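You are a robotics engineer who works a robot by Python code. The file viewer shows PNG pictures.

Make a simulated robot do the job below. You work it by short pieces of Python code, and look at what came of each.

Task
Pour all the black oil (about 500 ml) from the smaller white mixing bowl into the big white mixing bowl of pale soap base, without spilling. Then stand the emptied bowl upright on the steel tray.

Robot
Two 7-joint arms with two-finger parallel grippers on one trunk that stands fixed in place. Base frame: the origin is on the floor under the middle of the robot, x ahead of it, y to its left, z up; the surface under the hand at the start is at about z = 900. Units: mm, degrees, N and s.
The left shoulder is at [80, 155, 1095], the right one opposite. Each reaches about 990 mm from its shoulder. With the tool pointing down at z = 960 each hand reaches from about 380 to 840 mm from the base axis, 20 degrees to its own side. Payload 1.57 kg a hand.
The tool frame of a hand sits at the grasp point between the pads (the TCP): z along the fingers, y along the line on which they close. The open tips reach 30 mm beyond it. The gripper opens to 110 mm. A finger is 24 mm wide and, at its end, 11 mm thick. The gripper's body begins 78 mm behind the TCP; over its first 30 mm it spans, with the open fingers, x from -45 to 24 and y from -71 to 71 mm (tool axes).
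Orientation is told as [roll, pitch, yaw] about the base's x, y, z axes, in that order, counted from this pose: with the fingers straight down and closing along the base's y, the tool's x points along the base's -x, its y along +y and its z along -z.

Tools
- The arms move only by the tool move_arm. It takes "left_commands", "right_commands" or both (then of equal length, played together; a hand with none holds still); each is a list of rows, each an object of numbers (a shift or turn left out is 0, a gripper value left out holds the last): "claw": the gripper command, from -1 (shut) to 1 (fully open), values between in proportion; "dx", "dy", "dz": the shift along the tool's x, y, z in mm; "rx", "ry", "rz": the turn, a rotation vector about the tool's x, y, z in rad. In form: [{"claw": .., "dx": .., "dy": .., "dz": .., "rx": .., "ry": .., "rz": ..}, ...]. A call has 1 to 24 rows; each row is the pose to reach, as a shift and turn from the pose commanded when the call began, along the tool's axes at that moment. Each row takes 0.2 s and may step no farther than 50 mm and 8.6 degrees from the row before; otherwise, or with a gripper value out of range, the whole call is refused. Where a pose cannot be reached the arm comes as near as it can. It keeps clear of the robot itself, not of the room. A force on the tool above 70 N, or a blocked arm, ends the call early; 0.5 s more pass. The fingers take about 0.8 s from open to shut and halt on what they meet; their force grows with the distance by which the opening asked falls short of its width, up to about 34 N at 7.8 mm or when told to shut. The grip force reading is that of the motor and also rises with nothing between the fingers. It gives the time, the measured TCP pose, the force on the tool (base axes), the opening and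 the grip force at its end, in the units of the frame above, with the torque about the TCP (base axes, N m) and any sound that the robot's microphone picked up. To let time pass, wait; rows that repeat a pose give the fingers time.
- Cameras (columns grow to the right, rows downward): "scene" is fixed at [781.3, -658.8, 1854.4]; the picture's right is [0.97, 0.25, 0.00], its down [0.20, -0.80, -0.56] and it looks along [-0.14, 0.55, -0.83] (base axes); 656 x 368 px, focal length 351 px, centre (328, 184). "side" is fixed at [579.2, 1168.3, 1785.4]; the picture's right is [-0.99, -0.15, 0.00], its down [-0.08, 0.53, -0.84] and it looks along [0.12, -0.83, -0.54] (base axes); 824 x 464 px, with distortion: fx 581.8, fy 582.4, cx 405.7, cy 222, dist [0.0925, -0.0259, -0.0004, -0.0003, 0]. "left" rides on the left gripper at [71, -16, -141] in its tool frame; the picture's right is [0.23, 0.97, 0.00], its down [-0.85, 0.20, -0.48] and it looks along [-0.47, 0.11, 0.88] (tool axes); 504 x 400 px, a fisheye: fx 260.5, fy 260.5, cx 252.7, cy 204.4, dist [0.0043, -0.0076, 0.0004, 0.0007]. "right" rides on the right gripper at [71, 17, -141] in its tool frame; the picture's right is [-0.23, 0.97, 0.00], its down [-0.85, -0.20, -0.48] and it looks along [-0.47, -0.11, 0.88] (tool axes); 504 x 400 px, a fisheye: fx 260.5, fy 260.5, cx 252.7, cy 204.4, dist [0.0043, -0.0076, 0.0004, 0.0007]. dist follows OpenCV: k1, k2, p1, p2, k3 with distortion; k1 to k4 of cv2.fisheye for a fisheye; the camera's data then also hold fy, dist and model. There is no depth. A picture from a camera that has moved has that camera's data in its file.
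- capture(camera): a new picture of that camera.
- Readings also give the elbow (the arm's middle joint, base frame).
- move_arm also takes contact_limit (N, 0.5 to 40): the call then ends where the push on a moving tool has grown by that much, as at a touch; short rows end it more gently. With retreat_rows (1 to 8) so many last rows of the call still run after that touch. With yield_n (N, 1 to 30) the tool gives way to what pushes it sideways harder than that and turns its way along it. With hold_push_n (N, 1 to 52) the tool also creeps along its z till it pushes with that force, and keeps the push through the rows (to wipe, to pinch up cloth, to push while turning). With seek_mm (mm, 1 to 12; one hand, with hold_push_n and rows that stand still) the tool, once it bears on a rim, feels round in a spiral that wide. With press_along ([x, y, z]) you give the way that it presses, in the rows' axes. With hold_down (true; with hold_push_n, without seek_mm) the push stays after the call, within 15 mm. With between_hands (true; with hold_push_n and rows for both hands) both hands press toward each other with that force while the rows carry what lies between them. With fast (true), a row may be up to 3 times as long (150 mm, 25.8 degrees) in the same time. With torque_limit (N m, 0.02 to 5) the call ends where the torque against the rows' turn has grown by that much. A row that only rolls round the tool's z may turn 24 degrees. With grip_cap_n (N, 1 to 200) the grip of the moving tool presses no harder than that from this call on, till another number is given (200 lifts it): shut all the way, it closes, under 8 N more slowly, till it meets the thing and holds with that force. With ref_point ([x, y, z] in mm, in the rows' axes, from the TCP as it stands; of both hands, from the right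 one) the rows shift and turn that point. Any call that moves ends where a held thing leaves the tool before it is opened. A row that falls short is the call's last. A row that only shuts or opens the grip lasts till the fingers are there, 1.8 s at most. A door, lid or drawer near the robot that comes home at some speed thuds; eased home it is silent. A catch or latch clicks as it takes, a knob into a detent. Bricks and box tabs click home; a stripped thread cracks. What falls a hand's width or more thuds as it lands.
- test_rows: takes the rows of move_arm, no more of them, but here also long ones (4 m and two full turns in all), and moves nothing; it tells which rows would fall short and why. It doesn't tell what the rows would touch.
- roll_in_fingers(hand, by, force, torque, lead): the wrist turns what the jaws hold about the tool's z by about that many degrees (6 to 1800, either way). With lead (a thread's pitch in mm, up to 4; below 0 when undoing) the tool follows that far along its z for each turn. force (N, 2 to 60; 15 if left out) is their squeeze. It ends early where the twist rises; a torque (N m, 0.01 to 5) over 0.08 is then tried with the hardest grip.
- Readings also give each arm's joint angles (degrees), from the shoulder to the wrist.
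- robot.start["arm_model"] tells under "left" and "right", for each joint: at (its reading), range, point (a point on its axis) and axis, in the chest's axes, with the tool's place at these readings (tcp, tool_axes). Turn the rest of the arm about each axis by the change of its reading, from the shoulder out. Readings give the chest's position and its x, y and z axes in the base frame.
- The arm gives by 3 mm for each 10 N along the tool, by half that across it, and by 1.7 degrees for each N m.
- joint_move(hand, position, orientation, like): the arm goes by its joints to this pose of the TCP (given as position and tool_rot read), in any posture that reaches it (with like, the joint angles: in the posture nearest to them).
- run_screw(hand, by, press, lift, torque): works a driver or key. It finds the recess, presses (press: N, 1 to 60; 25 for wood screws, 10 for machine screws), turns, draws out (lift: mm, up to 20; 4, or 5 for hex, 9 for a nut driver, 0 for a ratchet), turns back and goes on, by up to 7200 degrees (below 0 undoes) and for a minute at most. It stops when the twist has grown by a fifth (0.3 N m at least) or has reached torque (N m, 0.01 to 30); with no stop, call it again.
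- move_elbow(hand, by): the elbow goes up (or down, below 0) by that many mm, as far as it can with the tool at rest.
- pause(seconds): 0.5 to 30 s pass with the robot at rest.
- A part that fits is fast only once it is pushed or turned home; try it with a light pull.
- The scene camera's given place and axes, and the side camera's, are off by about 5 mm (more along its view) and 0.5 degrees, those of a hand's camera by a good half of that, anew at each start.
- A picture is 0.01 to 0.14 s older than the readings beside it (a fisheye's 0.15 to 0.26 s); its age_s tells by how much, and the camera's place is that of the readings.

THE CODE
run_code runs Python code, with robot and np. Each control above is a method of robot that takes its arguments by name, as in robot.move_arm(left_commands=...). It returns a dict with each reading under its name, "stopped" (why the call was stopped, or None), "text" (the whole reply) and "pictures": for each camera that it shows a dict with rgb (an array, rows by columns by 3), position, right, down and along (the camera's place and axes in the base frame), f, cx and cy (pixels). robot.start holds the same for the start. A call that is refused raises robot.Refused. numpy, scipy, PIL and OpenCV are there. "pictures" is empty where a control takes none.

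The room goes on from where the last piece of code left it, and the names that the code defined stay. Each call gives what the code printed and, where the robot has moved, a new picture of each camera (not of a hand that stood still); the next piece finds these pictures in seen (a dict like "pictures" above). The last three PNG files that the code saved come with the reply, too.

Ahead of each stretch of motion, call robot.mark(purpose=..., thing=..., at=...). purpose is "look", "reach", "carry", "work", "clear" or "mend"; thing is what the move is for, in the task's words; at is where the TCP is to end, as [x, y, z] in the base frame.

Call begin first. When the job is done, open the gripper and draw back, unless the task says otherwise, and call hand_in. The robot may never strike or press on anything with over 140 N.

Request:
begin()

```text
The code runs in /workdir/runs/start0.
time: 0.0
left_position: [489.4, 152.9, 1300.7]
left_tool_rot: [-0.1, 0.1, 0.0]
left_force: [0.9, 0.2, 0.8]
left_moment: [0.0, -0.02, 0.0]
left_gripper_width: 110.1
left_grasp_force: 0.0
left_joint angles: [-8.1, 4.2, 2.5, 82.9, -9.2, 94.4, 9.9]
left_elbow: [143.7, 204.8, 1480.0]
right_position: [448.6, -252.2, 1299.3]
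right_tool_rot: [-0.1, 0.2, 0.0]
right_force: [-0.6, 0.0, 0.0]
right_moment: [0.03, 0.02, 0.0]
right_gripper_width: 109.9
right_grasp_force: 0.1
right_joint angles: [3.4, -2.6, -0.3, 88.3, -9.2, 93.6, -4.3]
right_elbow: [99.3, -219.6, 1483.4]
chest position: [82.5, 0.0, 1095.1]
chest axes: [[1.0, -0.0002, -0.0024], [0.0002, 1.0, 0.0002], [0.0024, -0.0002, 1.0]]
at 0 s; pictures: scene, right, left, side
```

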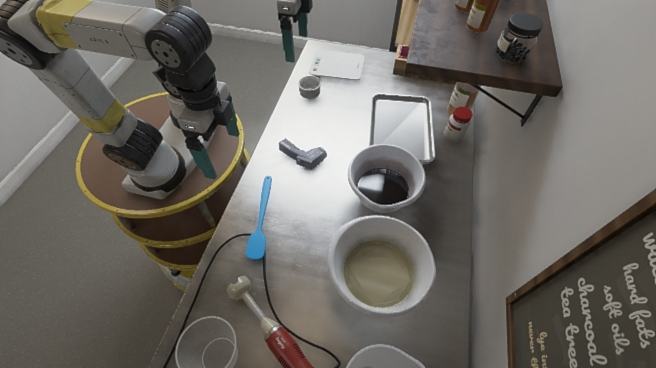

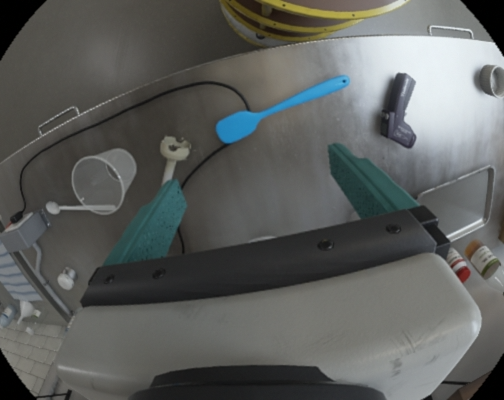

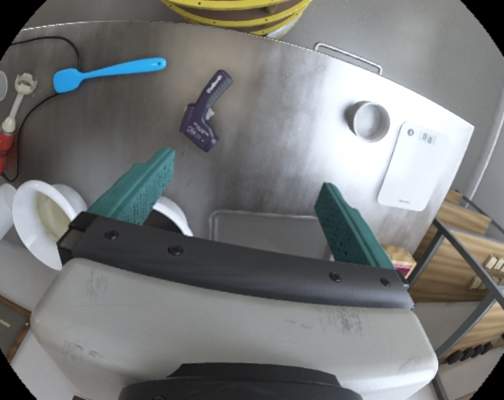

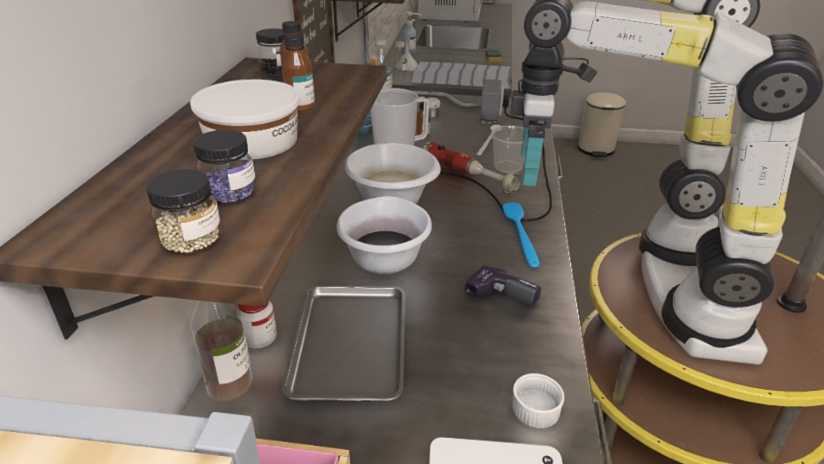

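```python
from PIL import Image
import cv2, json
print(robot.start.keys())
P=robot.start['pictures']
for k,v in P.items():
    print(k,{a:(b if a!='rgb' else b.shape) for a,b in v.items()})
print(json.dumps(robot.start['arm_model'],default=str))
def crop(p,box,s,name):
    im=Image.fromarray(p['rgb']).crop(box)
    im=im.resize((im.width*s,im.height*s),Image.BICUBIC); im.save(name)
crop(P['scene'],(290,80,490,368),4,'a.png')
crop(P['side'],(300,110,480,290),6,'b.png')
crop(P['side'],(0,0,824,464),2,'c.png')
```

```text
dict_keys(['stopped', 'text', 'time', 'left_position', 'left_tool_rot', 'left_force', 'left_moment', 'left_gripper_width', 'left_grasp_force', 'left_joint angles', 'left_elbow', 'right_position', 'right_tool_rot', 'right_force', 'right_moment', 'right_gripper_width', 'right_grasp_force', 'right_joint angles', 'right_elbow', 'chest position', 'chest axes', 'pictures', 'arm_model'])
scene {'position': array([ 781.3, -658.8, 1854.4]), 'right': array([0.9688, 0.2479, 0.    ]), 'down': array([ 0.2046, -0.7995, -0.5647]), 'along': array([-0.14  ,  0.5471, -0.8253]), 'f': 351.4, 'cx': 328.0, 'cy': 184.0, 'age_s': 0.114, 'rgb': (368, 656, 3)}
right {'position': array([ 376.2, -233.7, 1441. ]), 'right': array([ 2.262e-01,  9.741e-01, -7.000e-04]), 'down': array([ 0.8555, -0.1983,  0.4784]), 'along': array([ 0.4659, -0.1087, -0.8781]), 'f': 260.5, 'cx': 252.7, 'cy': 204.4, 'fy': 260.5, 'dist': array([ 0.0043, -0.0076,  0.0004,  0.0007]), 'model': 'fisheye', 'age_s': 0.18, 'rgb': (400, 504, 3)}
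left {'position': array([ 418.7,  134.9, 1441.7]), 'right': array([-2.272e-01,  9.738e-01, -3.000e-04]), 'down': array([0.8552, 0.1997, 0.4782]), 'along': array([ 0.4658,  0.1085, -0.8782]), 'f': 260.5, 'cx': 252.7, 'cy': 204.4, 'fy': 260.5, 'dist': array([ 0.0043, -0.0076,  0.0004,  0.0007]), 'model': 'fisheye', 'age_s': 0.215, 'rgb': (400, 504, 3)}
side {'position': array([ 579.2, 1168.3, 1785.4]), 'right': array([-0.9892, -0.1464,  0.    ]), 'down': array([-0.079 ,  0.534 , -0.8418]), 'along': array([ 0.1232, -0.8327, -0.5398]), 'f': 581.8, 'cx': 405.7, 'cy': 222.0, 'fy': 582.4, 'dist': array([ 0.0925, -0.0259, -0.0004, -0.0003,  0.    ]), 'model': 'radial', 'age_s': 0.12, 'rgb': (464, 824, 3)}
{"left": {"at": [-8.05, 4.23, 2.47, 82.9, -9.21, 94.43, 9.94], "range": [[-129.0, 129.0], [-84.0, 118.0], [-147.0, 147.0], [2.0, 147.0], [-164.0, 164.0], [-115.0, 115.0], [-172.0, 172.0]], "point": [[-2.2, 131.3, -147.8], [-2.6, 155.2, 0.3], [5.7, 172.7, 116.3], [62.9, 206.2, 385.5], [170.2, 193.6, 432.5], [402.4, 153.0, 451.6], [402.6, 153.0, 381.6]], "axis": [[-0.0023, 0.1595, 0.9872], [0.1405, 0.9775, -0.1576], [-0.0706, -0.1488, -0.9863], [0.1829, 0.9701, -0.1595], [-0.9818, 0.1718, -0.081], [0.1724, 0.985, 0.0], [-0.0037, 0.0006, 1.0]], "slides": [false, false, false, false, false, false, false], "tcp": [403.3, 152.9, 208.6], "tool_axes": [[-1.0, -0.0002, -0.0037], [-0.0002, 1.0, -0.0006], [0.0037, -0.0006, -1.0]]}, "right": {"at": [3.35, -2.61, -0.3, 88.3, -9.18, 93.59, -4.29], "range": [[-129.0, 129.0], [-84.0, 118.0], [-147.0, 147.0], [2.0, 147.0], [-164.0, 164.0], [-115.0, 115.0], [-172.0, 172.0]], "point": [[-2.2, -130.9, -147.8], [-2.6, -154.8, 0.3], [-8.2, -173.2, 116.4], [17.1, -218.8, 388.7], [124.8, -233.1, 434.0], [360.1, -250.7, 449.8], [360.4, -250.8, 379.8]],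 "axis": [[0.0023, 0.1591, -0.9872], [0.0581, 0.9856, 0.159], [-0.0478, -0.1564, 0.9865], [0.0633, 0.9852, 0.1592], [0.995, -0.0747, 0.0665], [0.0748, 0.9972, 0.0001], [0.0038, -0.0002, -1.0]], "slides": [false, false, false, false, false, false, false], "tcp": [361.1, -250.8, 206.8], "tool_axes": [[-1.0, 0.0001, -0.0038], [0.0001, 1.0, -0.0002], [0.0038, -0.0002, -1.0]]}}
at 0 s; pictures: a.png, b.png, c.png
```

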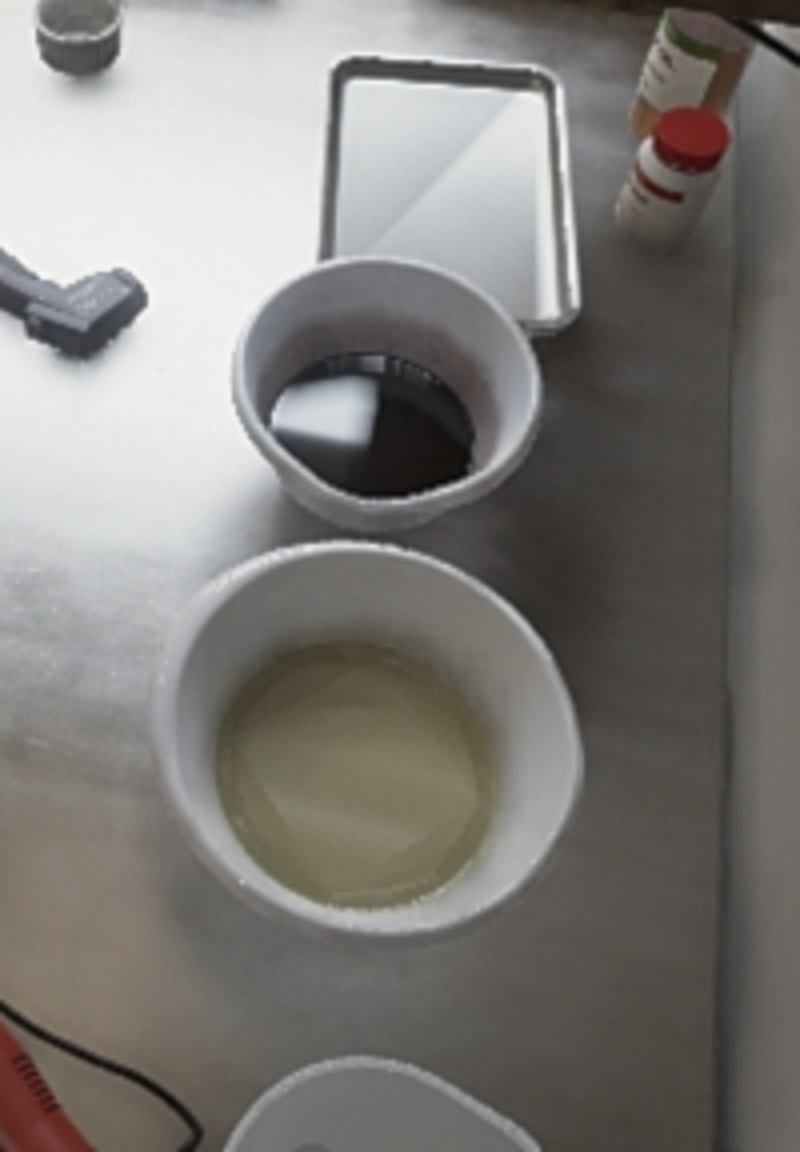

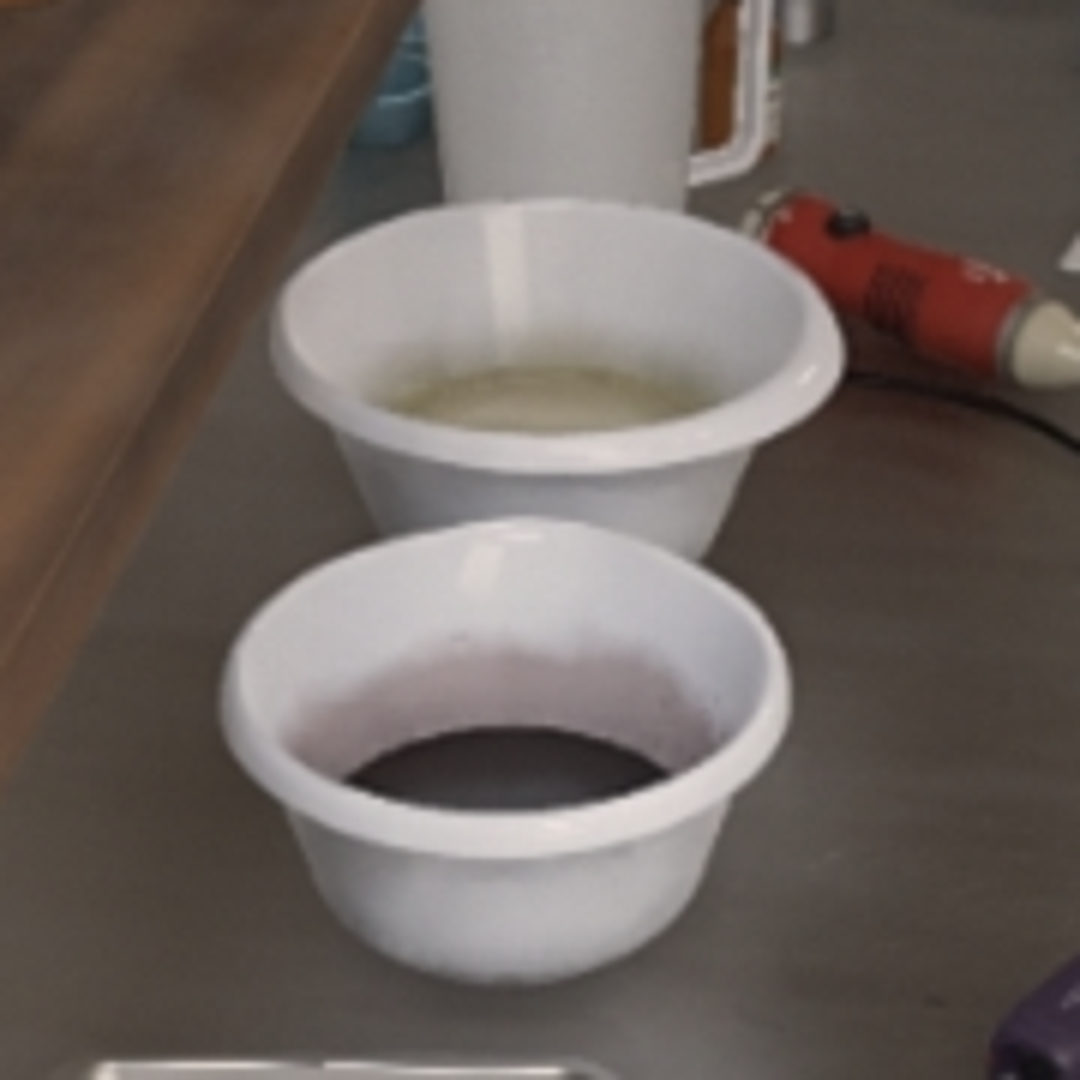

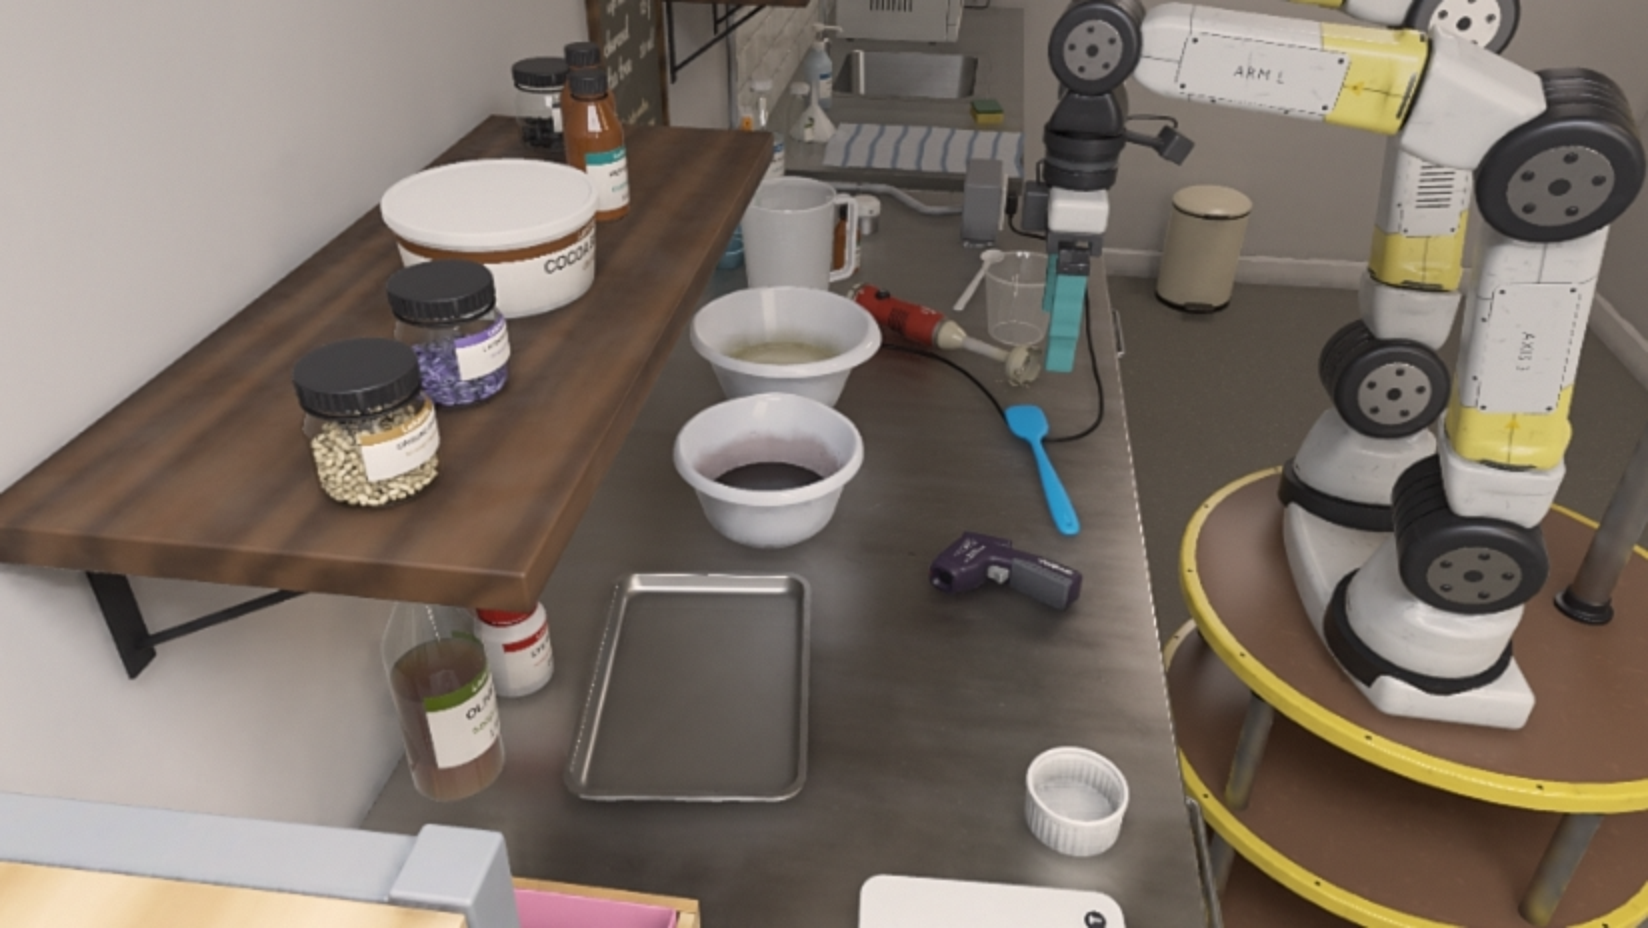

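```python
from scipy.optimize import least_squares
from scipy.spatial.transform import Rotation as Rot
def cap(c):
    r=robot.capture(camera=c)
    return r['pictures'][c]
def avg(c,n=8):
    ps=[cap(c) for i in range(n)]
    p=dict(ps[-1]); p['rgb']=np.clip(np.mean([q['rgb'].astype(float) for q in ps],0)+.5,0,255).astype(np.uint8); return p
def KD(p):
    return np.array([[p['f'],0,p['cx']],[0,p.get('fy',p['f']),p['cy']],[0,0,1.]]), np.array(p.get('dist',np.zeros(5)),float)
def CR(p): return np.array([p['right'],p['down'],p['along']],float)
def proj(p,X):
    X=np.atleast_2d(np.array(X,float)); c=(X-p['position'])@CR(p).T
    K,D=KD(p)
    if p.get('model')=='fisheye':
        r=np.hypot(c[:,0],c[:,1]); th=np.arctan2(r,c[:,2]); td=th*(1+D[0]*th**2+D[1]*th**4+D[2]*th**6+D[3]*th**8)
        return np.c_[K[0,0]*td*c[:,0]/r+K[0,2],K[1,1]*td*c[:,1]/r+K[1,2]]
    return cv2.projectPoints(c.reshape(-1,1,3),np.zeros(3),np.zeros(3),K,D)[0].reshape(-1,2)
def ray(p,uv):
    uv=np.atleast_2d(np.array(uv,float)); K,D=KD(p)
    if p.get('model')=='fisheye': n=cv2.fisheye.undistortPoints(uv.reshape(-1,1,2),K,D).reshape(-1,2)
    else: n=cv2.undistortPoints(uv.reshape(-1,1,2),K,D).reshape(-1,2)
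    d=np.c_[n,np.ones(len(n))]@CR(p); return d/np.linalg.norm(d,axis=1)[:,None]
def onz(p,uv,z):
    d=ray(p,uv); t=(z-p['position'][2])/d[:,2]; return p['position']+d*t[:,None]
def tri(*obs):
    A=np.zeros((3,3));b=np.zeros(3);L=[]
    for p,uv in obs:
        d=ray(p,uv)[0];M=np.eye(3)-np.outer(d,d);A+=M;b+=M@p['position'];L.append((M,p['position']))
    X=np.linalg.solve(A,b); return X.round(1),[round(float(np.linalg.norm(M@(X-o))),1) for M,o in L]
S0={c:avg(c) for c in ['scene','side','left','right']}
crop(S0['scene'],(335,132,440,227),10,'a.png')
crop(S0['side'],(328,185,442,285),10,'b.png')
crop(S0['left'],(0,150,220,290),6,'c.png')
print(robot.capture(camera='scene')['text'])
```

```text
taken
at 0 s; pictures: a.png, b.png, c.png
```

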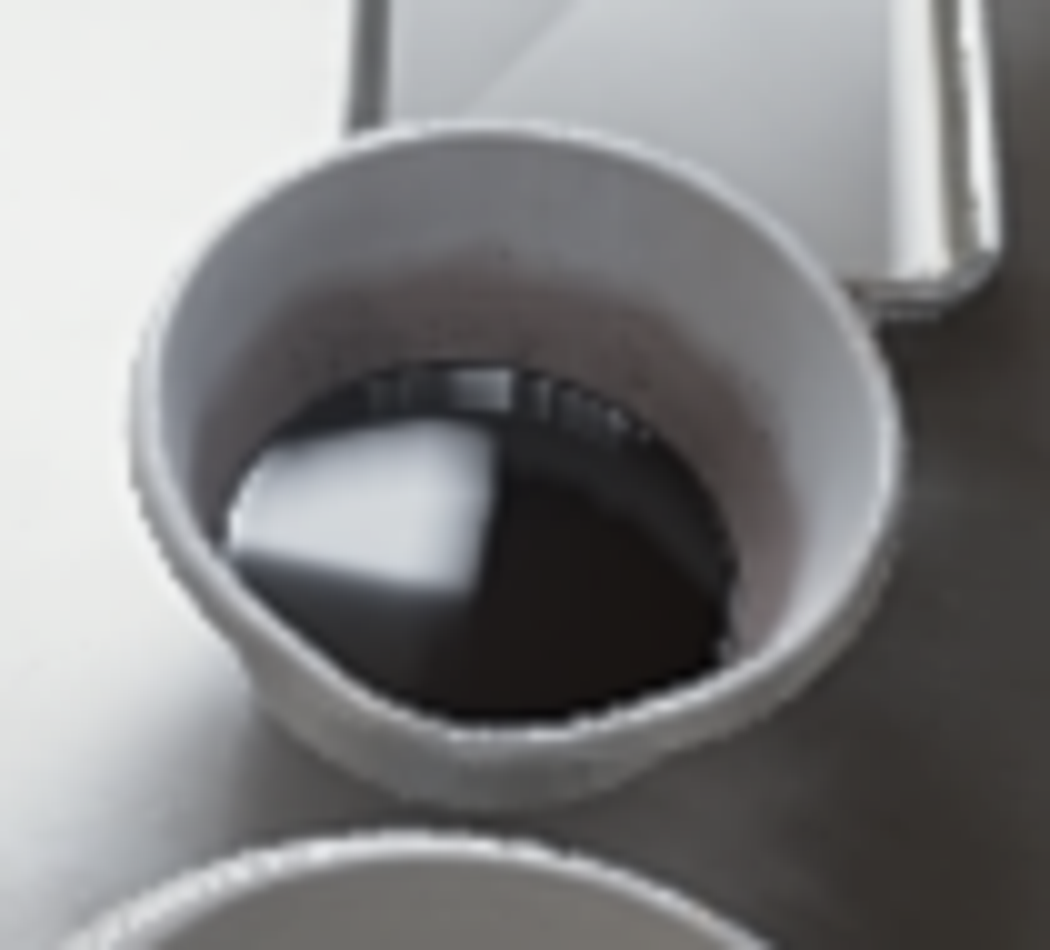

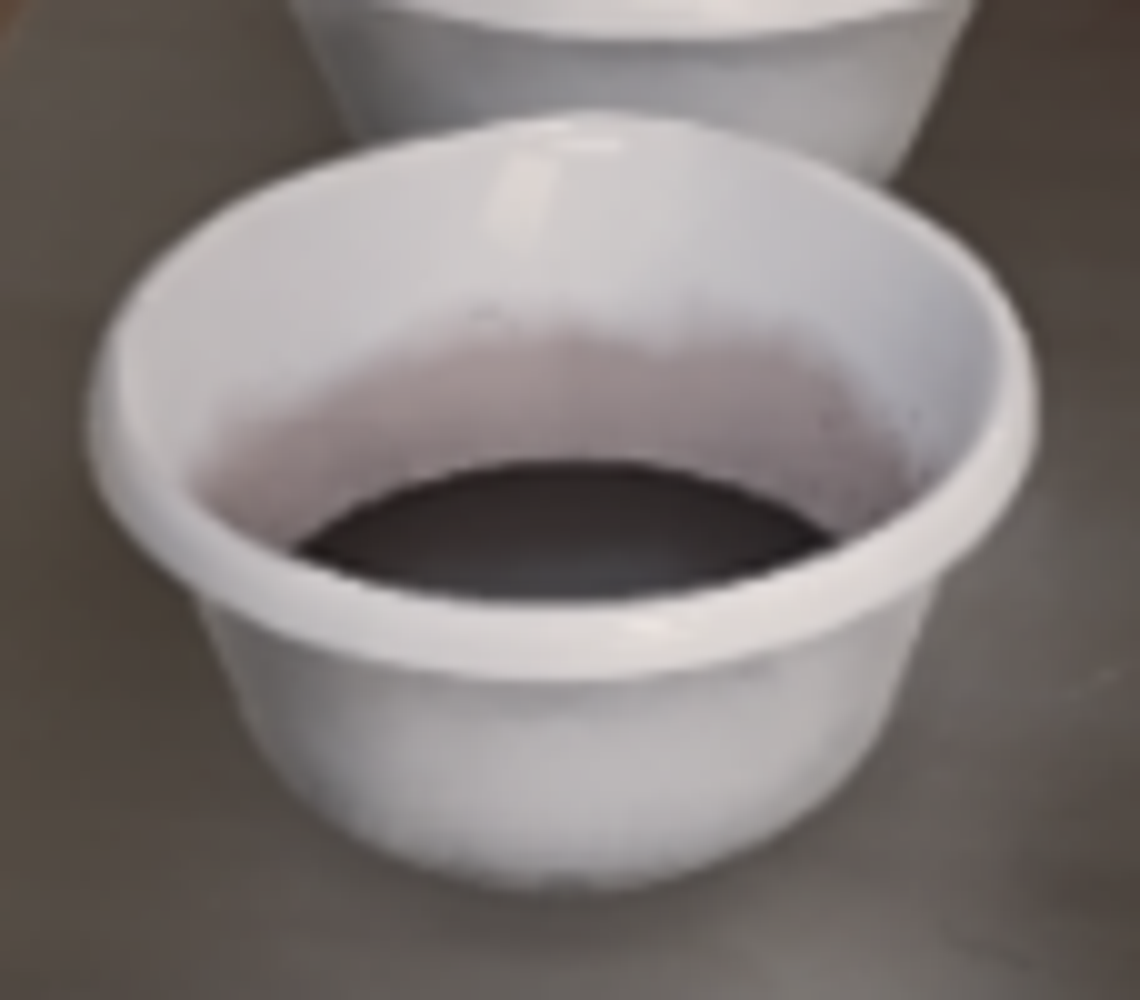

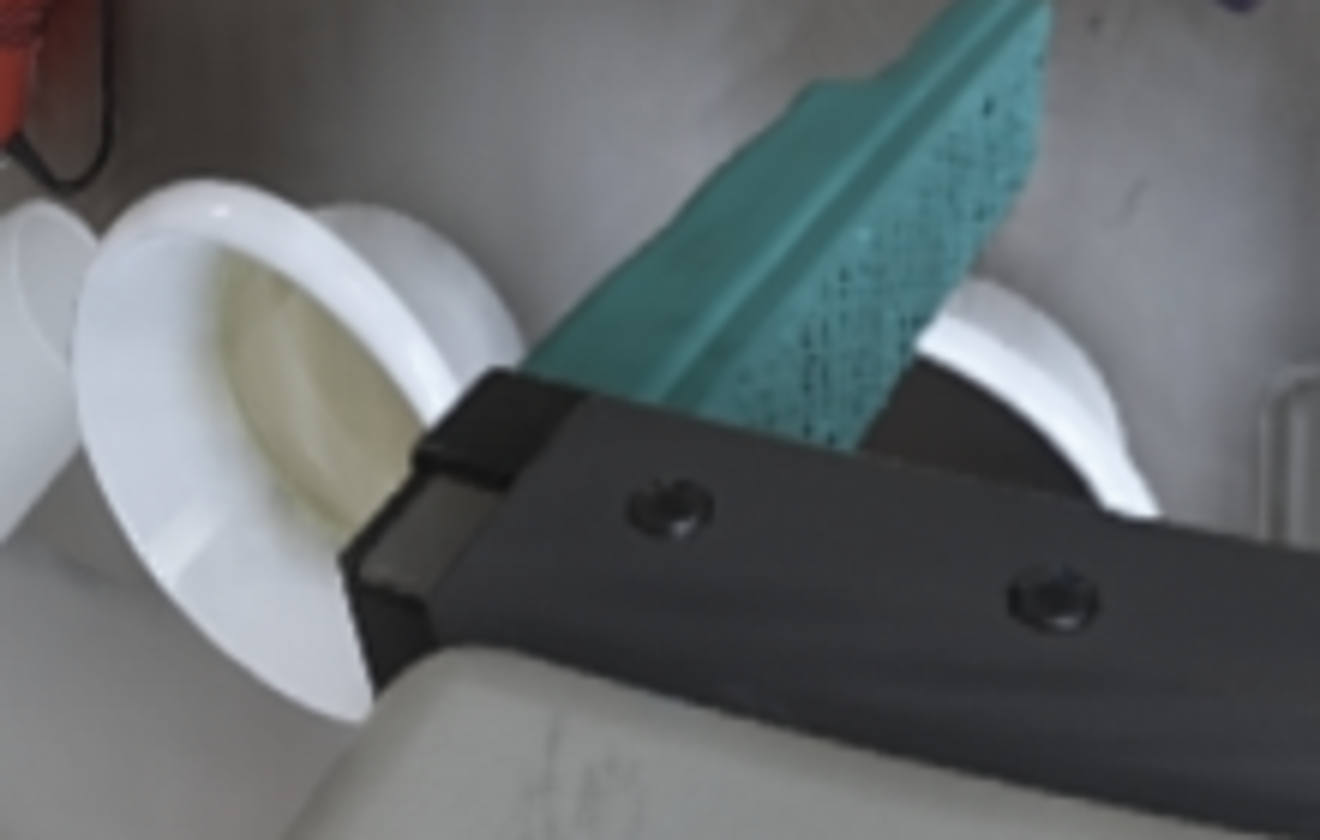

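```python
sc,sd,lf,rt=S0['scene'],S0['side'],S0['left'],S0['right']
def z2(pts,o,s): return np.array(pts,float)/s+np.array(o)
# small bowl top rim crest
a=z2([(152,400),(170,310),(230,215),(340,150),(480,127),(620,145),(740,200),(840,295),(890,420),(880,520),(830,610),(750,675),(650,715),(560,735),(480,738),(400,710),(310,650),(230,580),(175,500)],(335,132),10)
b=z2([(118,370),(135,310),(200,232),(300,172),(420,140),(520,118),(600,110),(700,122),(800,152),(900,200),(980,270),(1012,350),(1000,430),(940,505),(840,560),(700,600),(570,612),(430,600),(300,565),(190,505),(135,440)],(328,185),10)
for z in [990,1000,1010,1020,1030]:
    A=onz(sc,a,z);B=onz(sd,b,z)
    def cf(Q):
        r=least_squares(lambda x:np.hypot(Q[:,0]-x[0],Q[:,1]-x[1])-x[2],[Q[:,0].mean(),Q[:,1].mean(),100],loss='soft_l1');return r.x.round(1)
    print(z,cf(A),cf(B))
# tray corners, shelf
print('tray',onz(sd,np.array([(622,574),(808,574),(803,800),(565,798)])/2,915).round())
print('tray',onz(sc,z2([(330,58),(560,62),(585,335)],(290,80),4),915).round())
print('spatula tip',tri((sc,(268,178)),(sd,(535,264)),(lf,(162,64)),(rt,(345,81))))
print('shelf corner',tri((sc,(407,62)),(sd,(386,66))))
print('shelf corner2',tri((sc,(562,87)),(sd,(245,57))))
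crop(sc,(320,205,445,325),8,'a.png')
crop(sd,(338,135,448,215),10,'b.png')
crop(sc,(356,0,656,180),4,'c.png')
```

```text
990 [798.5  -0.9 112.4] [814.  -60.4 115.1]
1000 [798.3  -8.5 111.1] [811.1 -44.9 113.6]
1010 [798.1 -16.1 109.8] [808.1 -29.5 112.2]
1020 [797.9 -23.7 108.5] [805.2 -14.  110.7]
1030 [797.7 -31.3 107.2] [802.2   1.4 109.3]
tray [[957. 138. 915.]
 [740. 107. 915.]
 [696. 435. 915.]
 [916. 464. 915.]]
tray [[686. 419. 915.]
 [905. 469. 915.]
 [955. 135. 915.]]
spatula tip (array([425.3, -51.8, 901.9]), [5.0, 4.9, 3.6, 4.3])
shelf corner (array([ 791.2,  -18.5, 1398.2]), [5.1, 5.1])
shelf corner2 (array([1095.2,  -16. , 1398.2]), [6.8, 6.8])
at 0 s; pictures: a.png, b.png, c.png
```

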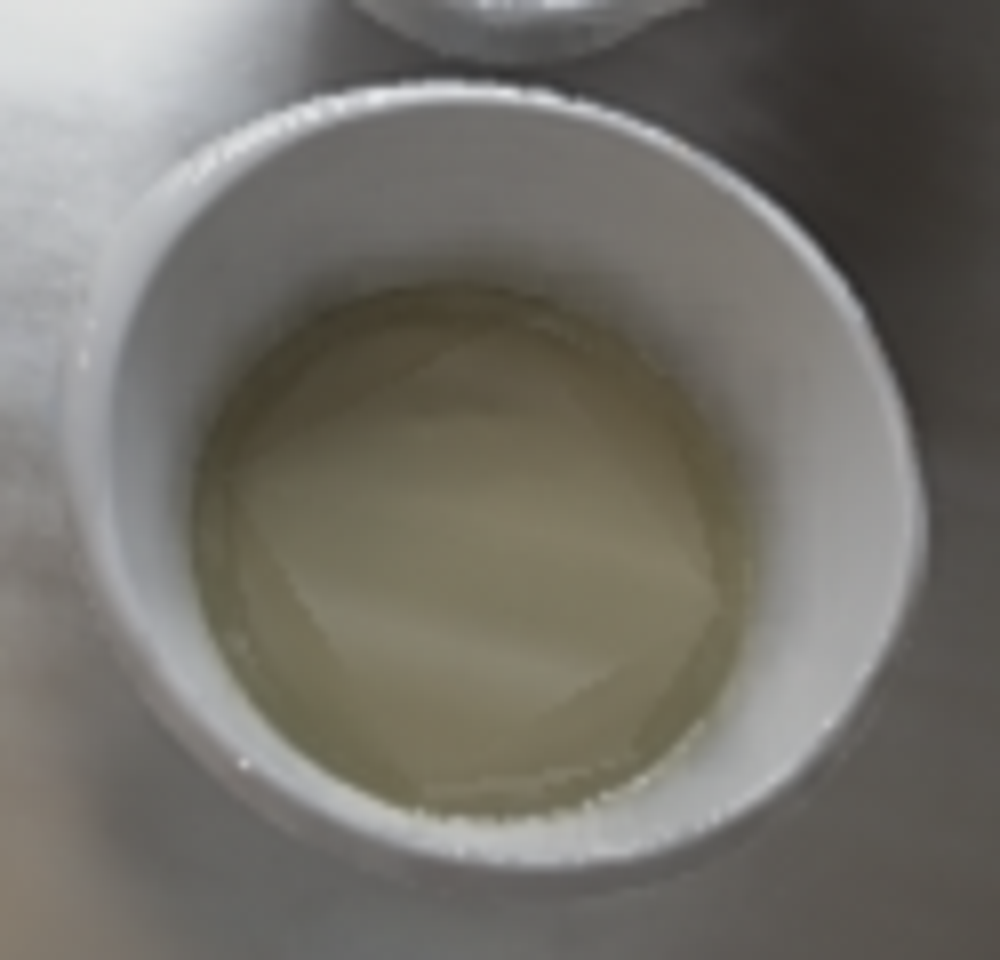

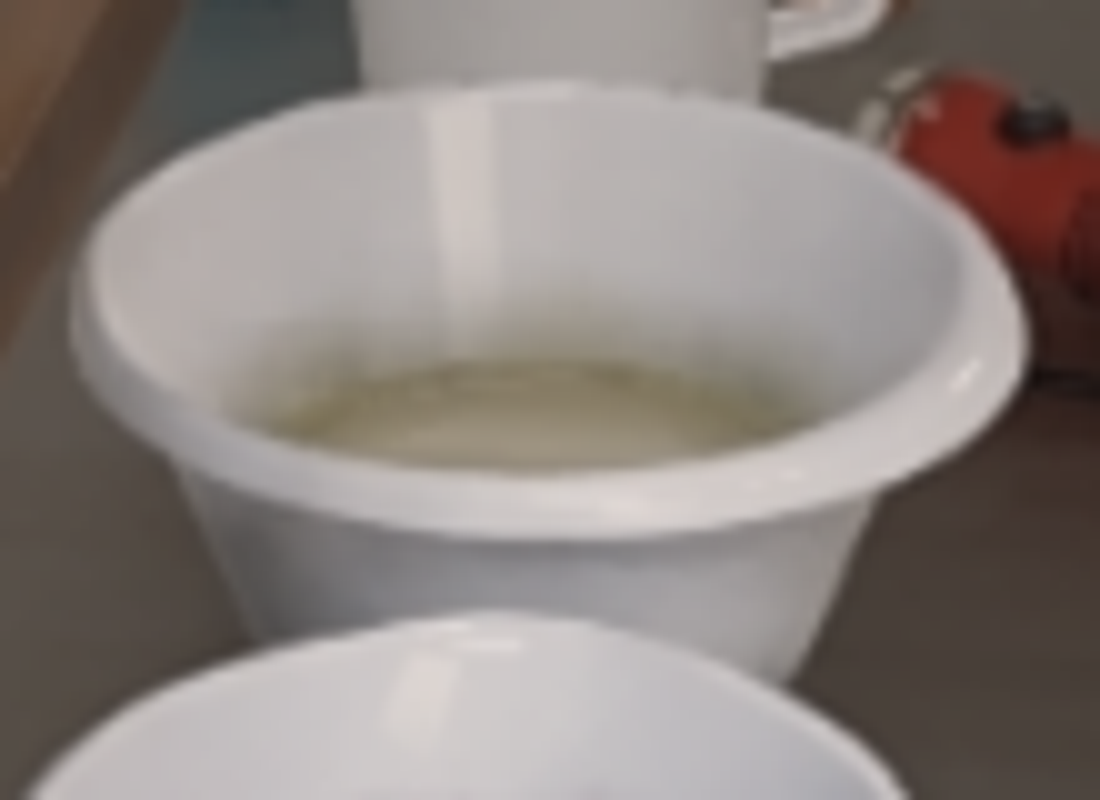

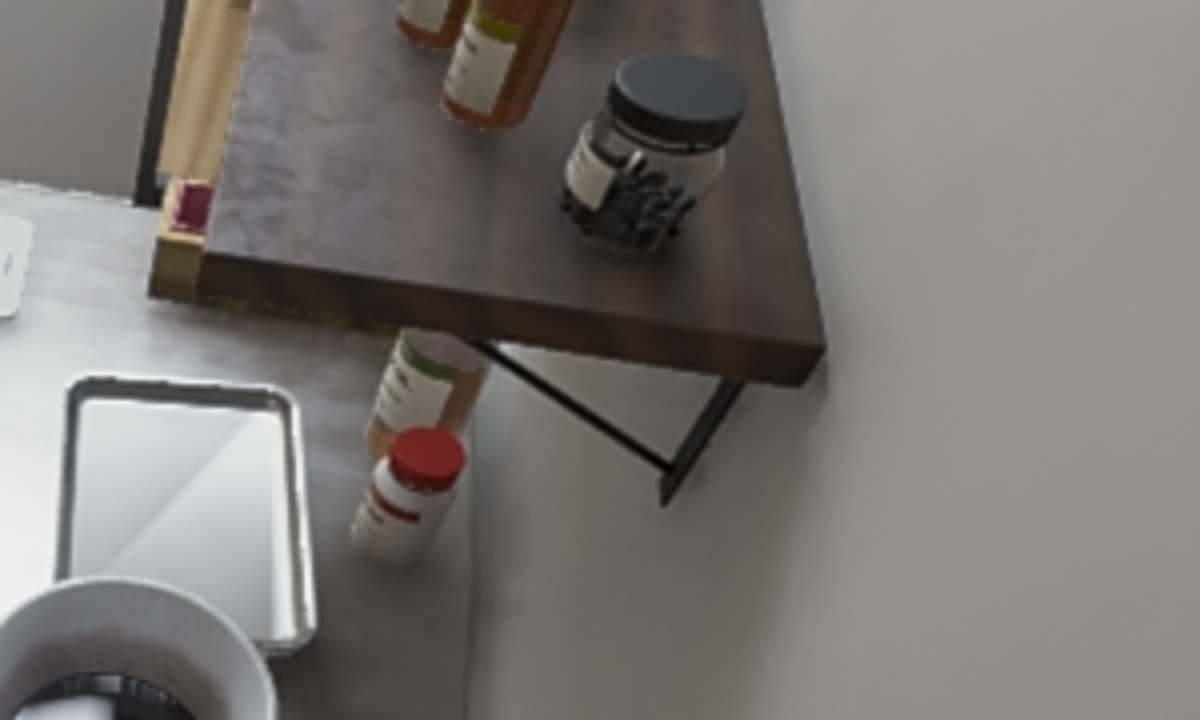

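```python
def fitcirc(obs,x0):
    def f(x):
        return np.concatenate([np.hypot(*(onz(p,uv,x[2])[:,:2]-x[:2]).T)-x[3] for p,uv in obs])
    r=least_squares(f,x0,loss='soft_l1'); return r.x.round(1),f(r.x).round(1)
print('small',fitcirc([(sc,a),(sd,b)],[800,-20,1016,110]))
for p,uv in [(sc,a),(sd,b)]:
    Q=onz(p,uv,1016); ang=np.degrees(np.arctan2(Q[:,1]+20,Q[:,0]-802)); m=abs(ang+90)>35
    c=cf(Q[m]); print(c); print(np.c_[np.degrees(np.arctan2(Q[:,1]-c[1],Q[:,0]-c[0])),np.hypot(Q[:,0]-c[0],Q[:,1]-c[1])].round(1).tolist())
A2=z2([(105,420),(125,310),(200,195),(320,115),(450,92),(600,115),(740,190),(850,310),(905,430),(920,530),(890,640),(820,735),(700,825),(560,862),(420,845),(280,770),(170,660),(115,540)],(320,205),8)
B2=z2([(90,280),(120,210),(220,140),(350,98),(540,83),(720,100),(860,150),(950,215),(975,290),(930,370),(830,435),(700,470),(540,482),(380,468),(240,430),(130,360)],(338,135),10)
print('big',fitcirc([(sc,A2),(sd,B2)],[820,-290,1030,125]))
la=z2([(225,530),(260,445),(350,380),(470,360),(590,385),(680,455),(735,560),(730,640)],(335,132),10)
lb=z2([(295,545),(370,498),(470,467),(570,458),(670,470),(760,500),(835,540)],(328,185),10)
print('oil',fitcirc([(sc,la),(sd,lb)],[800,-20,940,80]))
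la2=z2([(192,520),(230,390),(330,310),(450,285),(580,315),(690,410),(750,560),(715,710),(620,800),(500,822),(370,795),(250,690)],(320,205),8)
lb2=z2([(270,425),(380,380),(540,358),(700,375),(810,415)],(338,135),10)
print('base',fitcirc([(sc,la2),(sd,lb2)],[820,-290,950,90]))
# skirt lower edge in side view, and silhouette
sk=z2([(88,420),(105,490),(190,585),(300,640),(430,672),(570,682),(700,668),(830,630),(940,570),(1015,490),(1040,410)],(328,185),10)
for z in [995,1000,1005,1010]: print('skirt',z,cf(onz(sd,sk,z)))
sil=z2([(195,600),(225,670),(260,750),(320,820),(420,870),(570,895),(700,875),(800,810),(870,740),(910,660),(940,585)],(328,185),10)
for z in [900,910,920,930,940,960,980]:
    Q=onz(sd,sil,z); print(z,np.hypot(Q[:,0]-806.5,Q[:,1]+17).round())
print('shelf',onz(sd,[(263,288),(386,66),(0,262)],1398).round(), )
for z in [1355,1360,1365,1370,1375]: print(z,proj(sc,[791,-18,z])-proj(sc,[791,-18,1398]), proj(sd,[793,700,z])-proj(sd,[793,700,1398]))
print('jug',tri((sc,(381,345)),(sd,(396,104))))
```

```text
small (array([ 804.1,  -20.9, 1015.9,  111.6]), array([ 3. ,  2.8,  4.1,  2.3, -0.8, -2.7, -4.9, -7.1, -8.8, -9.7, -9. ,
       -7.6, -5.3, -0.7,  3.5,  2.3, -1.1, -0. ,  2. ,  1.5,  1. ,  1.1,
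        1.8, -0.6,  3. ,  5.6,  2.9, -1.7, -4.4, -5.4, -5.3, -3.2, -0.9,
       -0.6,  0.3,  0.8,  0.5,  0.7,  1.6,  1.6]))
[797.9 -19.9 108.7]
[[-166.6, 108.8], [175.2, 108.1], [153.0, 109.6], [129.7, 109.0], [105.6, 107.9], [82.3, 108.5], [60.5, 108.7], [36.6, 108.8], [11.5, 108.7], [-8.0, 108.3], [-27.2, 108.6], [-45.0, 109.1], [-61.9, 110.1], [-75.5, 113.4], [-86.5, 116.5], [-98.1, 113.9], [-113.8, 108.9], [-130.7, 108.2], [-147.4, 108.8]]
[806.6 -18.8 110.5]
[[12.5, 110.3], [-1.9, 110.2], [-22.5, 111.2], [-41.9, 112.9], [-59.5, 111.4], [-73.5, 115.8], [-83.8, 118.9], [-97.0, 116.8], [-112.1, 112.7], [-130.2, 110.3], [-150.8, 109.4], [-170.9, 109.1], [170.2, 110.5], [151.7, 111.9], [134.7, 111.4], [115.9, 111.2], [100.3, 110.9], [83.2, 109.8], [65.3, 109.5], [45.8, 110.0], [29.1, 110.1]]
big (array([ 832.2, -301.6, 1032.1,  124.6]), array([ 0.8,  2.3,  2.5,  2.5, -0. , -2.4, -4.1, -4. , -2.1, -0.1, -1.7,
       -3.9, -2.3, -0.1,  0.6, -0.3,  1.1,  1.5,  7.2,  7.9,  7.4,  6.3,
        0.8, -1.6, -5.4, -4.8, -4.4, -3.4, -0.2,  0.1, -0.3,  0.3,  2.1,
        4.2]))
oil (array([798. , -19.8, 932.1,  80.5]), array([ 1.4,  1.5,  0.3, -0.6,  0.3, -1.6, -1.1, -1. , 10.8,  8.2,  4.6,
        0.6, -4.8, -9.3, -9.4]))
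base (array([ 830. , -303.7,  955.3,   91.9]), array([ 1. ,  2.6,  0.8, -0.2, -0.5, -2.2, -1. ,  0.1,  1.3, -0.5, -0.1,
       -1.3,  9.6,  4.3,  0. , -2.2, -0.9]))
skirt 995 [809.6 -27.9 117.8]
skirt 1000 [808.1 -20.3 117. ]
skirt 1005 [806.7 -12.8 116.3]
skirt 1010 [805.2  -5.2 115.5]
900 [120.  97.  81.  72.  66.  65.  66.  65.  75.  93. 117.]
910 [112.  92.  81.  78.  77.  78.  77.  72.  76.  88. 109.]
920 [105.  89.  84.  86.  88.  91.  89.  81.  80.  86. 102.]
930 [100.  88.  89.  95. 100. 104. 101.  90.  85.  85.  97.]
940 [ 96.  90.  95. 105. 112. 117. 114. 101.  92.  87.  94.]
960 [ 96.  99. 112. 127. 137. 142. 139. 124. 110.  97.  94.]
980 [103. 114. 133. 150. 162. 168. 164. 148. 132. 114. 102.]
shelf [[ 796.  718. 1398.]
 [ 797.  -21. 1398.]
 [1088.  714. 1398.]]
1355 [[-3.79638008 16.90667211]] [[ 4.68669532 30.76469769]]
1360 [[-3.37322264 15.02219693]] [[ 4.1619203  27.29673641]]
1365 [[-2.9454281  13.11707104]] [[ 3.63202765 23.8009181 ]]
1370 [[-2.51291983 11.19095313]] [[ 3.09693135 20.2768404 ]]
1375 [[-2.07561946  9.24349432]] [[ 2.55654343 16.72409193]]
jug (array([ 853.2, -510.9, 1122.9]), [4.5, 4.5])
at 0 s; pictures: none, as the robot has not moved
```

```python
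from scipy.spatial.transform import Slerp
R0=np.diag([-1.,1,-1])
def rpy2R(r): return Rot.from_euler('xyz',r,degrees=True).as_matrix()@R0
def R2rpy(R): return Rot.from_matrix(R@R0.T).as_euler('xyz',degrees=True)
def T(R,p):
    M=np.eye(4);M[:3,:3]=R;M[:3,3]=p;return M
def meas(r,h='right'): return T(rpy2R(r[h+'_tool_rot']),r[h+'_position'])
inv=np.linalg.inv
CMD={h:meas(robot.start,h) for h in ['left','right']}
def rows(h,poses,claws=None):
    out=[]
    for i,M in enumerate(poses):
        D=inv(CMD[h])@M; rv=Rot.from_matrix(D[:3,:3]).as_rotvec()
        d=dict(dx=D[0,3],dy=D[1,3],dz=D[2,3],rx=rv[0],ry=rv[1],rz=rv[2])
        if claws is not None and claws[i] is not None: d['claw']=claws[i]
        out.append({k:float(v) for k,v in d.items()})
    return out
def Rz(a): return Rot.from_euler('z',a,degrees=True).as_matrix()
def Ry(a): return Rot.from_euler('y',a,degrees=True).as_matrix()
# bowl frame: origin base centre, x toward the spout
B0=T(Rz(-86),[802,-20,900])
def graspB(alpha=135,lam=27.5,r=100,h=85):
    a=np.radians(-alpha);l=np.radians(lam)
    u=np.array([np.cos(a),np.sin(a),0]);z=-np.sin(l)*u+np.array([0,0,-np.cos(l)])
    x=np.cross([0,0,1],u); y=np.cross(z,x)
    return T(np.c_[x,y,z],u*r+[0,0,h])
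G=graspB(); print((B0@G).round(2),R2rpy((B0@G)[:3,:3]))
LIP=np.array([118,0,116.])
def bowlpose(lip,th,phi=-86):
    R=Rz(phi)@Ry(th); return T(R,np.array(lip)-R@LIP)
prof=np.array([(0,0),(30,0),(62,0),(74,8),(82,22),(87,38),(95,65),(103,90),(117,101),(114,110),(110,116)],float)
pf=np.concatenate([np.linspace(prof[i],prof[i+1],6) for i in range(len(prof)-1)])
an=np.radians(np.arange(0,360,4))
SURF=np.array([(r*np.cos(t),r*np.sin(t),z) for r,z in pf for t in an])
BIG=np.array([832,-301,1032.])
def app(M,X): return np.atleast_2d(X)@M[:3,:3].T+M[:3,3]
def clear(B):
    Q=app(B,SURF); r=np.hypot(Q[:,0]-BIG[0],Q[:,1]-BIG[1])
    return min(np.hypot(r-125,Q[:,2]-1032).min(),np.hypot(r-136,Q[:,2]-1017).min())
# capacity against tilt
g=np.mgrid[-120:120:3,-120:120:3,3:116:2].reshape(3,-1).T+np.array([1.5,1.5,1])
rin=np.interp(g[:,2],[3,10,22,36,116],[58,71,78,82.5,107.5]); CAV=g[np.hypot(g[:,0],g[:,1])<rin]
print('cap',len(CAV)*18/1000,'level500',np.sort(CAV[:,2])[int(500000/18)])
for th in [0,15,30,40,45,50,55,60,65,70,75,80,90,100,110]:
    B=bowlpose([0,0,0],th); v=(app(B,CAV)[:,2]<0).sum()*18/1000
    zs=[next(z for z in range(1250,980,-1) if clear(bowlpose([831,y,z],th))<22 or z==981) for y in (-260,-275,-290)]
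    print(th,round(v),zs)
Gw=B0@G
PRE=Gw@T(np.eye(3),[0,0,-95])
path=[PRE,Gw,T(np.eye(3),[0,0,60])@Gw,bowlpose([820,-200,1160],5)@G,bowlpose([831,-280,1135],30)@G,bowlpose([831,-285,1095],55)@G,bowlpose([831,-285,1070],80)@G,bowlpose([831,-285,1055],105)@G,bowlpose([831,-285,1055],115)@G,bowlpose([831,-285,1095],55)@G,bowlpose([820,-200,1160],5)@G,T(Rz(-36),[825,285,950])@G,T(Rz(-36),[825,285,900])@G]
for M in path: print(M[:3,3].round(),R2rpy(M[:3,:3]).round(),'wrist',app(M,[0,0,-243]).round(),np.linalg.norm(app(M,[0,0,-243])-[80,-155,1095]).round())
print(robot.test_rows(right_commands=rows('right',path))['text'])
```

```text
[[-6.6000e-01 -6.7000e-01  3.5000e-01  7.2653e+02]
 [-7.5000e-01  5.8000e-01 -3.0000e-01  4.5610e+01]
 [ 0.0000e+00 -4.6000e-01 -8.9000e-01  9.8500e+02]
 [ 0.0000e+00  0.0000e+00  0.0000e+00  1.0000e+00]] [-27.5   0.   49. ]
cap 2902.608 level500 32.0
0 2830 [1169, 1169, 1169]
15 1853 [1151, 1149, 1146]
30 962 [1123, 1126, 1125]
40 480 [1102, 1108, 1107]
45 313 [1093, 1097, 1098]
50 187 [1084, 1087, 1089]
55 95 [1075, 1078, 1079]
60 33 [1066, 1069, 1069]
65 3 [1059, 1061, 1060]
70 0 [1051, 1052, 1050]
75 0 [1044, 1043, 1040]
80 0 [1036, 1035, 1030]
90 0 [1022, 1017, 1009]
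100 0 [1006, 998, 985]
110 0 [987, 981, 981]
[ 693.   74. 1069.] [-28.   0.  49.] wrist [[ 609.  148. 1285.]] 638.0
[727.  46. 985.] [-28.   0.  49.] wrist [[ 642.  119. 1201.]] 634.0
[ 727.   46. 1045.] [-28.   0.  49.] wrist [[ 642.  119. 1261.]] 647.0
[ 736.  -15. 1146.] [-24.  -4.  49.] wrist [[ 653.   40. 1367.]] 663.0
[ 748. -106. 1203.] [ -5. -21.  45.] wrist [[ 672. -151. 1429.]] 679.0
[ 751. -157. 1232.] [ 18. -35.  34.] wrist [[ 681. -293. 1420.]] 697.0
[ 756. -227. 1250.] [ 48. -44.  14.] wrist [[ 691. -430. 1366.]] 723.0
[ 762. -309. 1245.] [ 83. -43. -11.] wrist [[ 699. -542. 1266.]] 750.0
[ 764. -341. 1239.] [ 96. -40. -19.] wrist [[ 701. -575. 1220.]] 760.0
[ 751. -157. 1232.] [ 18. -35.  34.] wrist [[ 681. -293. 1420.]] 697.0
[ 736.  -15. 1146.] [-24.  -4.  49.] wrist [[ 653.   40. 1367.]] 663.0
[ 726.  269. 1035.] [-27.  -0.  99.] wrist [[ 615.  252. 1251.]] 690.0
[726. 269. 985.] [-27.  -0.  99.] wrist [[ 615.  252. 1201.]] 681.0
right hand would fall short: row 8, 9, 10 (row 8: the arm is stretched; short by 8.0 mm and 2.0 degrees; no clear posture reaches the last pose from here; it does with the tool turned by [2.0, -15.0, 0.0] degrees about the base axes)
at 0 s; pictures: scene, side
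```

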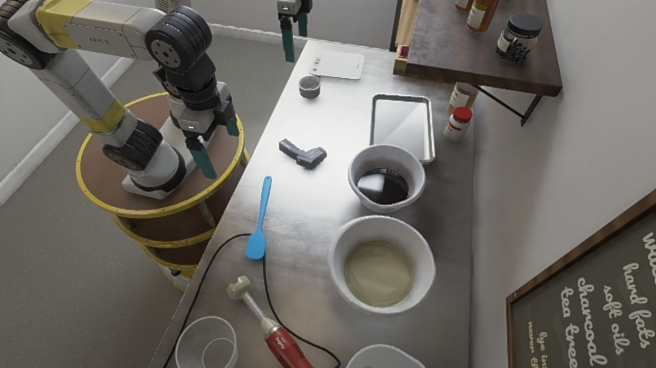

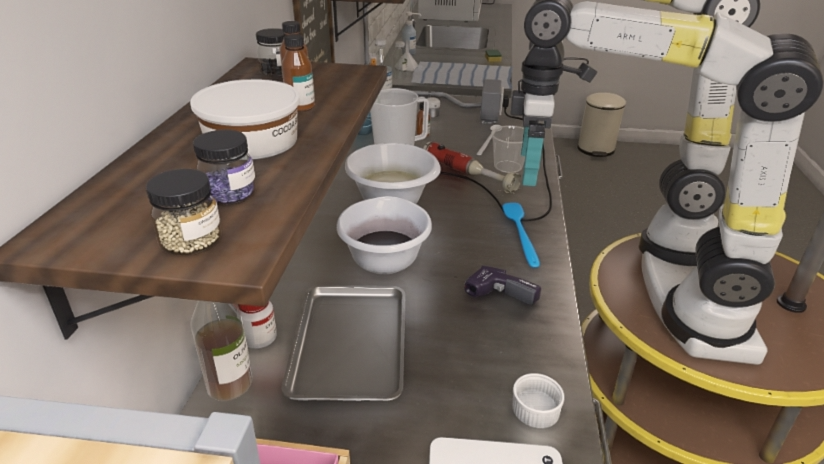

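```python
AM=robot.start['arm_model']; CH=np.array(robot.start['chest position']); CA=np.array(robot.start['chest axes'])
def fk(h,q):
    m=AM[h];M=np.eye(4);pts=[]
    for i in range(7):
        p=np.array(m['point'][i]);pts.append(app(M,p)[0]);R=Rot.from_rotvec(np.array(m['axis'][i])/np.linalg.norm(m['axis'][i])*np.radians(q[i]-m['at'][i])).as_matrix()
        M=M@T(R,p-R@p)
    C=T(CA.T,CH)
    return C@M@T(np.array(m['tool_axes']).T,m['tcp']),app(C,pts)
def ik(h,M,q0):
    rg=np.array(AM[h]['range'])
    def f(q):
        F,_=fk(h,q);return np.r_[F[:3,3]-M[:3,3],300*Rot.from_matrix(F[:3,:3]@M[:3,:3].T).as_rotvec(),0.03*(q-q0)]
    r=least_squares(f,q0,bounds=(rg[:,0],rg[:,1]));return r.x,np.linalg.norm(r.fun[:6])
HAND=np.array([(x,y,z) for x in(-45,30) for y in(-75,75) for z in(-78,-125)]+[(60*np.cos(t),60*np.sin(t),z) for t in an[::8] for z in(-170,-243,-295)]+[(100,17,-141),(95,40,-170)])
def shelfd(Q):
    lo=np.array([790,-25,1365]);hi=np.array([1100,725,1560]);return np.linalg.norm(np.maximum(0,np.maximum(lo-Q,Q-hi)),axis=1).min()
G=graspB(132);Gw=B0@G;PRE=Gw@T(np.eye(3),[0,0,-95])
ph=-100
Bs=[T(np.eye(3),[0,0,60])@B0,bowlpose([815,-170,1150],5,-90),bowlpose([826,-260,1135],28,ph),bowlpose([828,-270,1085],55,ph),bowlpose([828,-275,1050],80,ph),bowlpose([828,-275,1040],95,ph),bowlpose([828,-275,1040],110,ph),bowlpose([828,-270,1085],55,ph),bowlpose([815,-170,1150],5,-90),T(Rz(-36),[825,285,950]),T(Rz(-36),[825,285,900])]
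path=[PRE,Gw]+[B@G for B in Bs]
q=np.array(AM['right']['at'])
for M in path:
    q,e=ik('right',M,q);print(M[:3,3].round(),q.round(),round(e,1),'elbow',fk('right',q)[1][3].round(),'shelf',shelfd(app(M,HAND)).round())
print(robot.test_rows(right_commands=rows('right',path))['text'])
LP=T(Rz(22)@CMD['left'][:3,:3],[420,410,1320])
print(robot.test_rows(left_commands=rows('left',[LP]))['text'])
print(robot.test_rows(left_commands=rows('left',[LP]*len(path)),right_commands=rows('right',path))['text'])
q,e=ik('left',LP,np.array(AM['left']['at']));print(q.round(),proj(sd,fk('left',q)[1]).round(),proj(sd,LP[:3,3]))
```

```text
[ 689.   69. 1069.] [-29.  41.   4.  77. -42.  63.  -2.] 0.0 elbow [ 329.  -59. 1386.] shelf 147.0
[723.  42. 985.] [-25.  48.   2.  78. -44.  54.  -0.] 0.0 elbow [ 366.  -57. 1349.] shelf 154.0
[ 723.   42. 1045.] [-25.  44.   4.  74. -42.  60.  -5.] 0.0 elbow [ 352.  -66. 1366.] shelf 125.0
[ 741.   17. 1135.] [-21.  42.   6.  62. -36.  70. -12.] 0.0 elbow [ 348.  -89. 1377.] shelf 75.0
[ 784.  -72. 1194.] [ -4.  40.  14.  52. -18.  70. -18.] 0.0 elbow [ 357. -170. 1375.] shelf 38.0
[ 778. -128. 1219.] [ 18.  35.  27.  62.   6.  59. -31.] 0.0 elbow [ 324. -265. 1385.] shelf 94.0
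[ 766. -200. 1227.] [ 41.  39.  42.  67.  28.  58. -47.] 0.0 elbow [ 301. -354. 1354.] shelf 200.0
[ 757. -248. 1227.] [ 50.  45.  49.  68.  38.  62. -54.] 0.0 elbow [ 292. -402. 1317.] shelf 274.0
[ 749. -296. 1224.] [ 56.  53.  54.  66.  46.  66. -58.] 0.0 elbow [ 287. -441. 1270.] shelf 348.0
[ 778. -128. 1219.] [ 20.  35.  30.  62.   4.  59. -30.] 0.0 elbow [ 324. -269. 1383.] shelf 94.0
[ 741.   17. 1135.] [-19.  42.  11.  62. -39.  71. -11.] 0.0 elbow [ 351.  -96. 1375.] shelf 75.0
[ 727.  264. 1035.] [-28.  57.  22.  58. -46.  55. -44.] 0.0 elbow [ 381.  -11. 1305.] shelf 148.0
[727. 264. 985.] [-28.  59.  20.  62. -48.  49. -40.] 0.0 elbow [ 389.   -8. 1291.] shelf 170.0
every row is in reach
every row is in reach
every row is in reach
[ 12.   2. -16.  76.  -7.  98.  -8.] [[712. 313.]
 [738. 263.]
 [759. 217.]
 [804.  84.]
 [763.  58.]
 [623.  56.]
 [611. 110.]] [[588.22537983 221.58157816]]
at 0 s; pictures: scene, side
```

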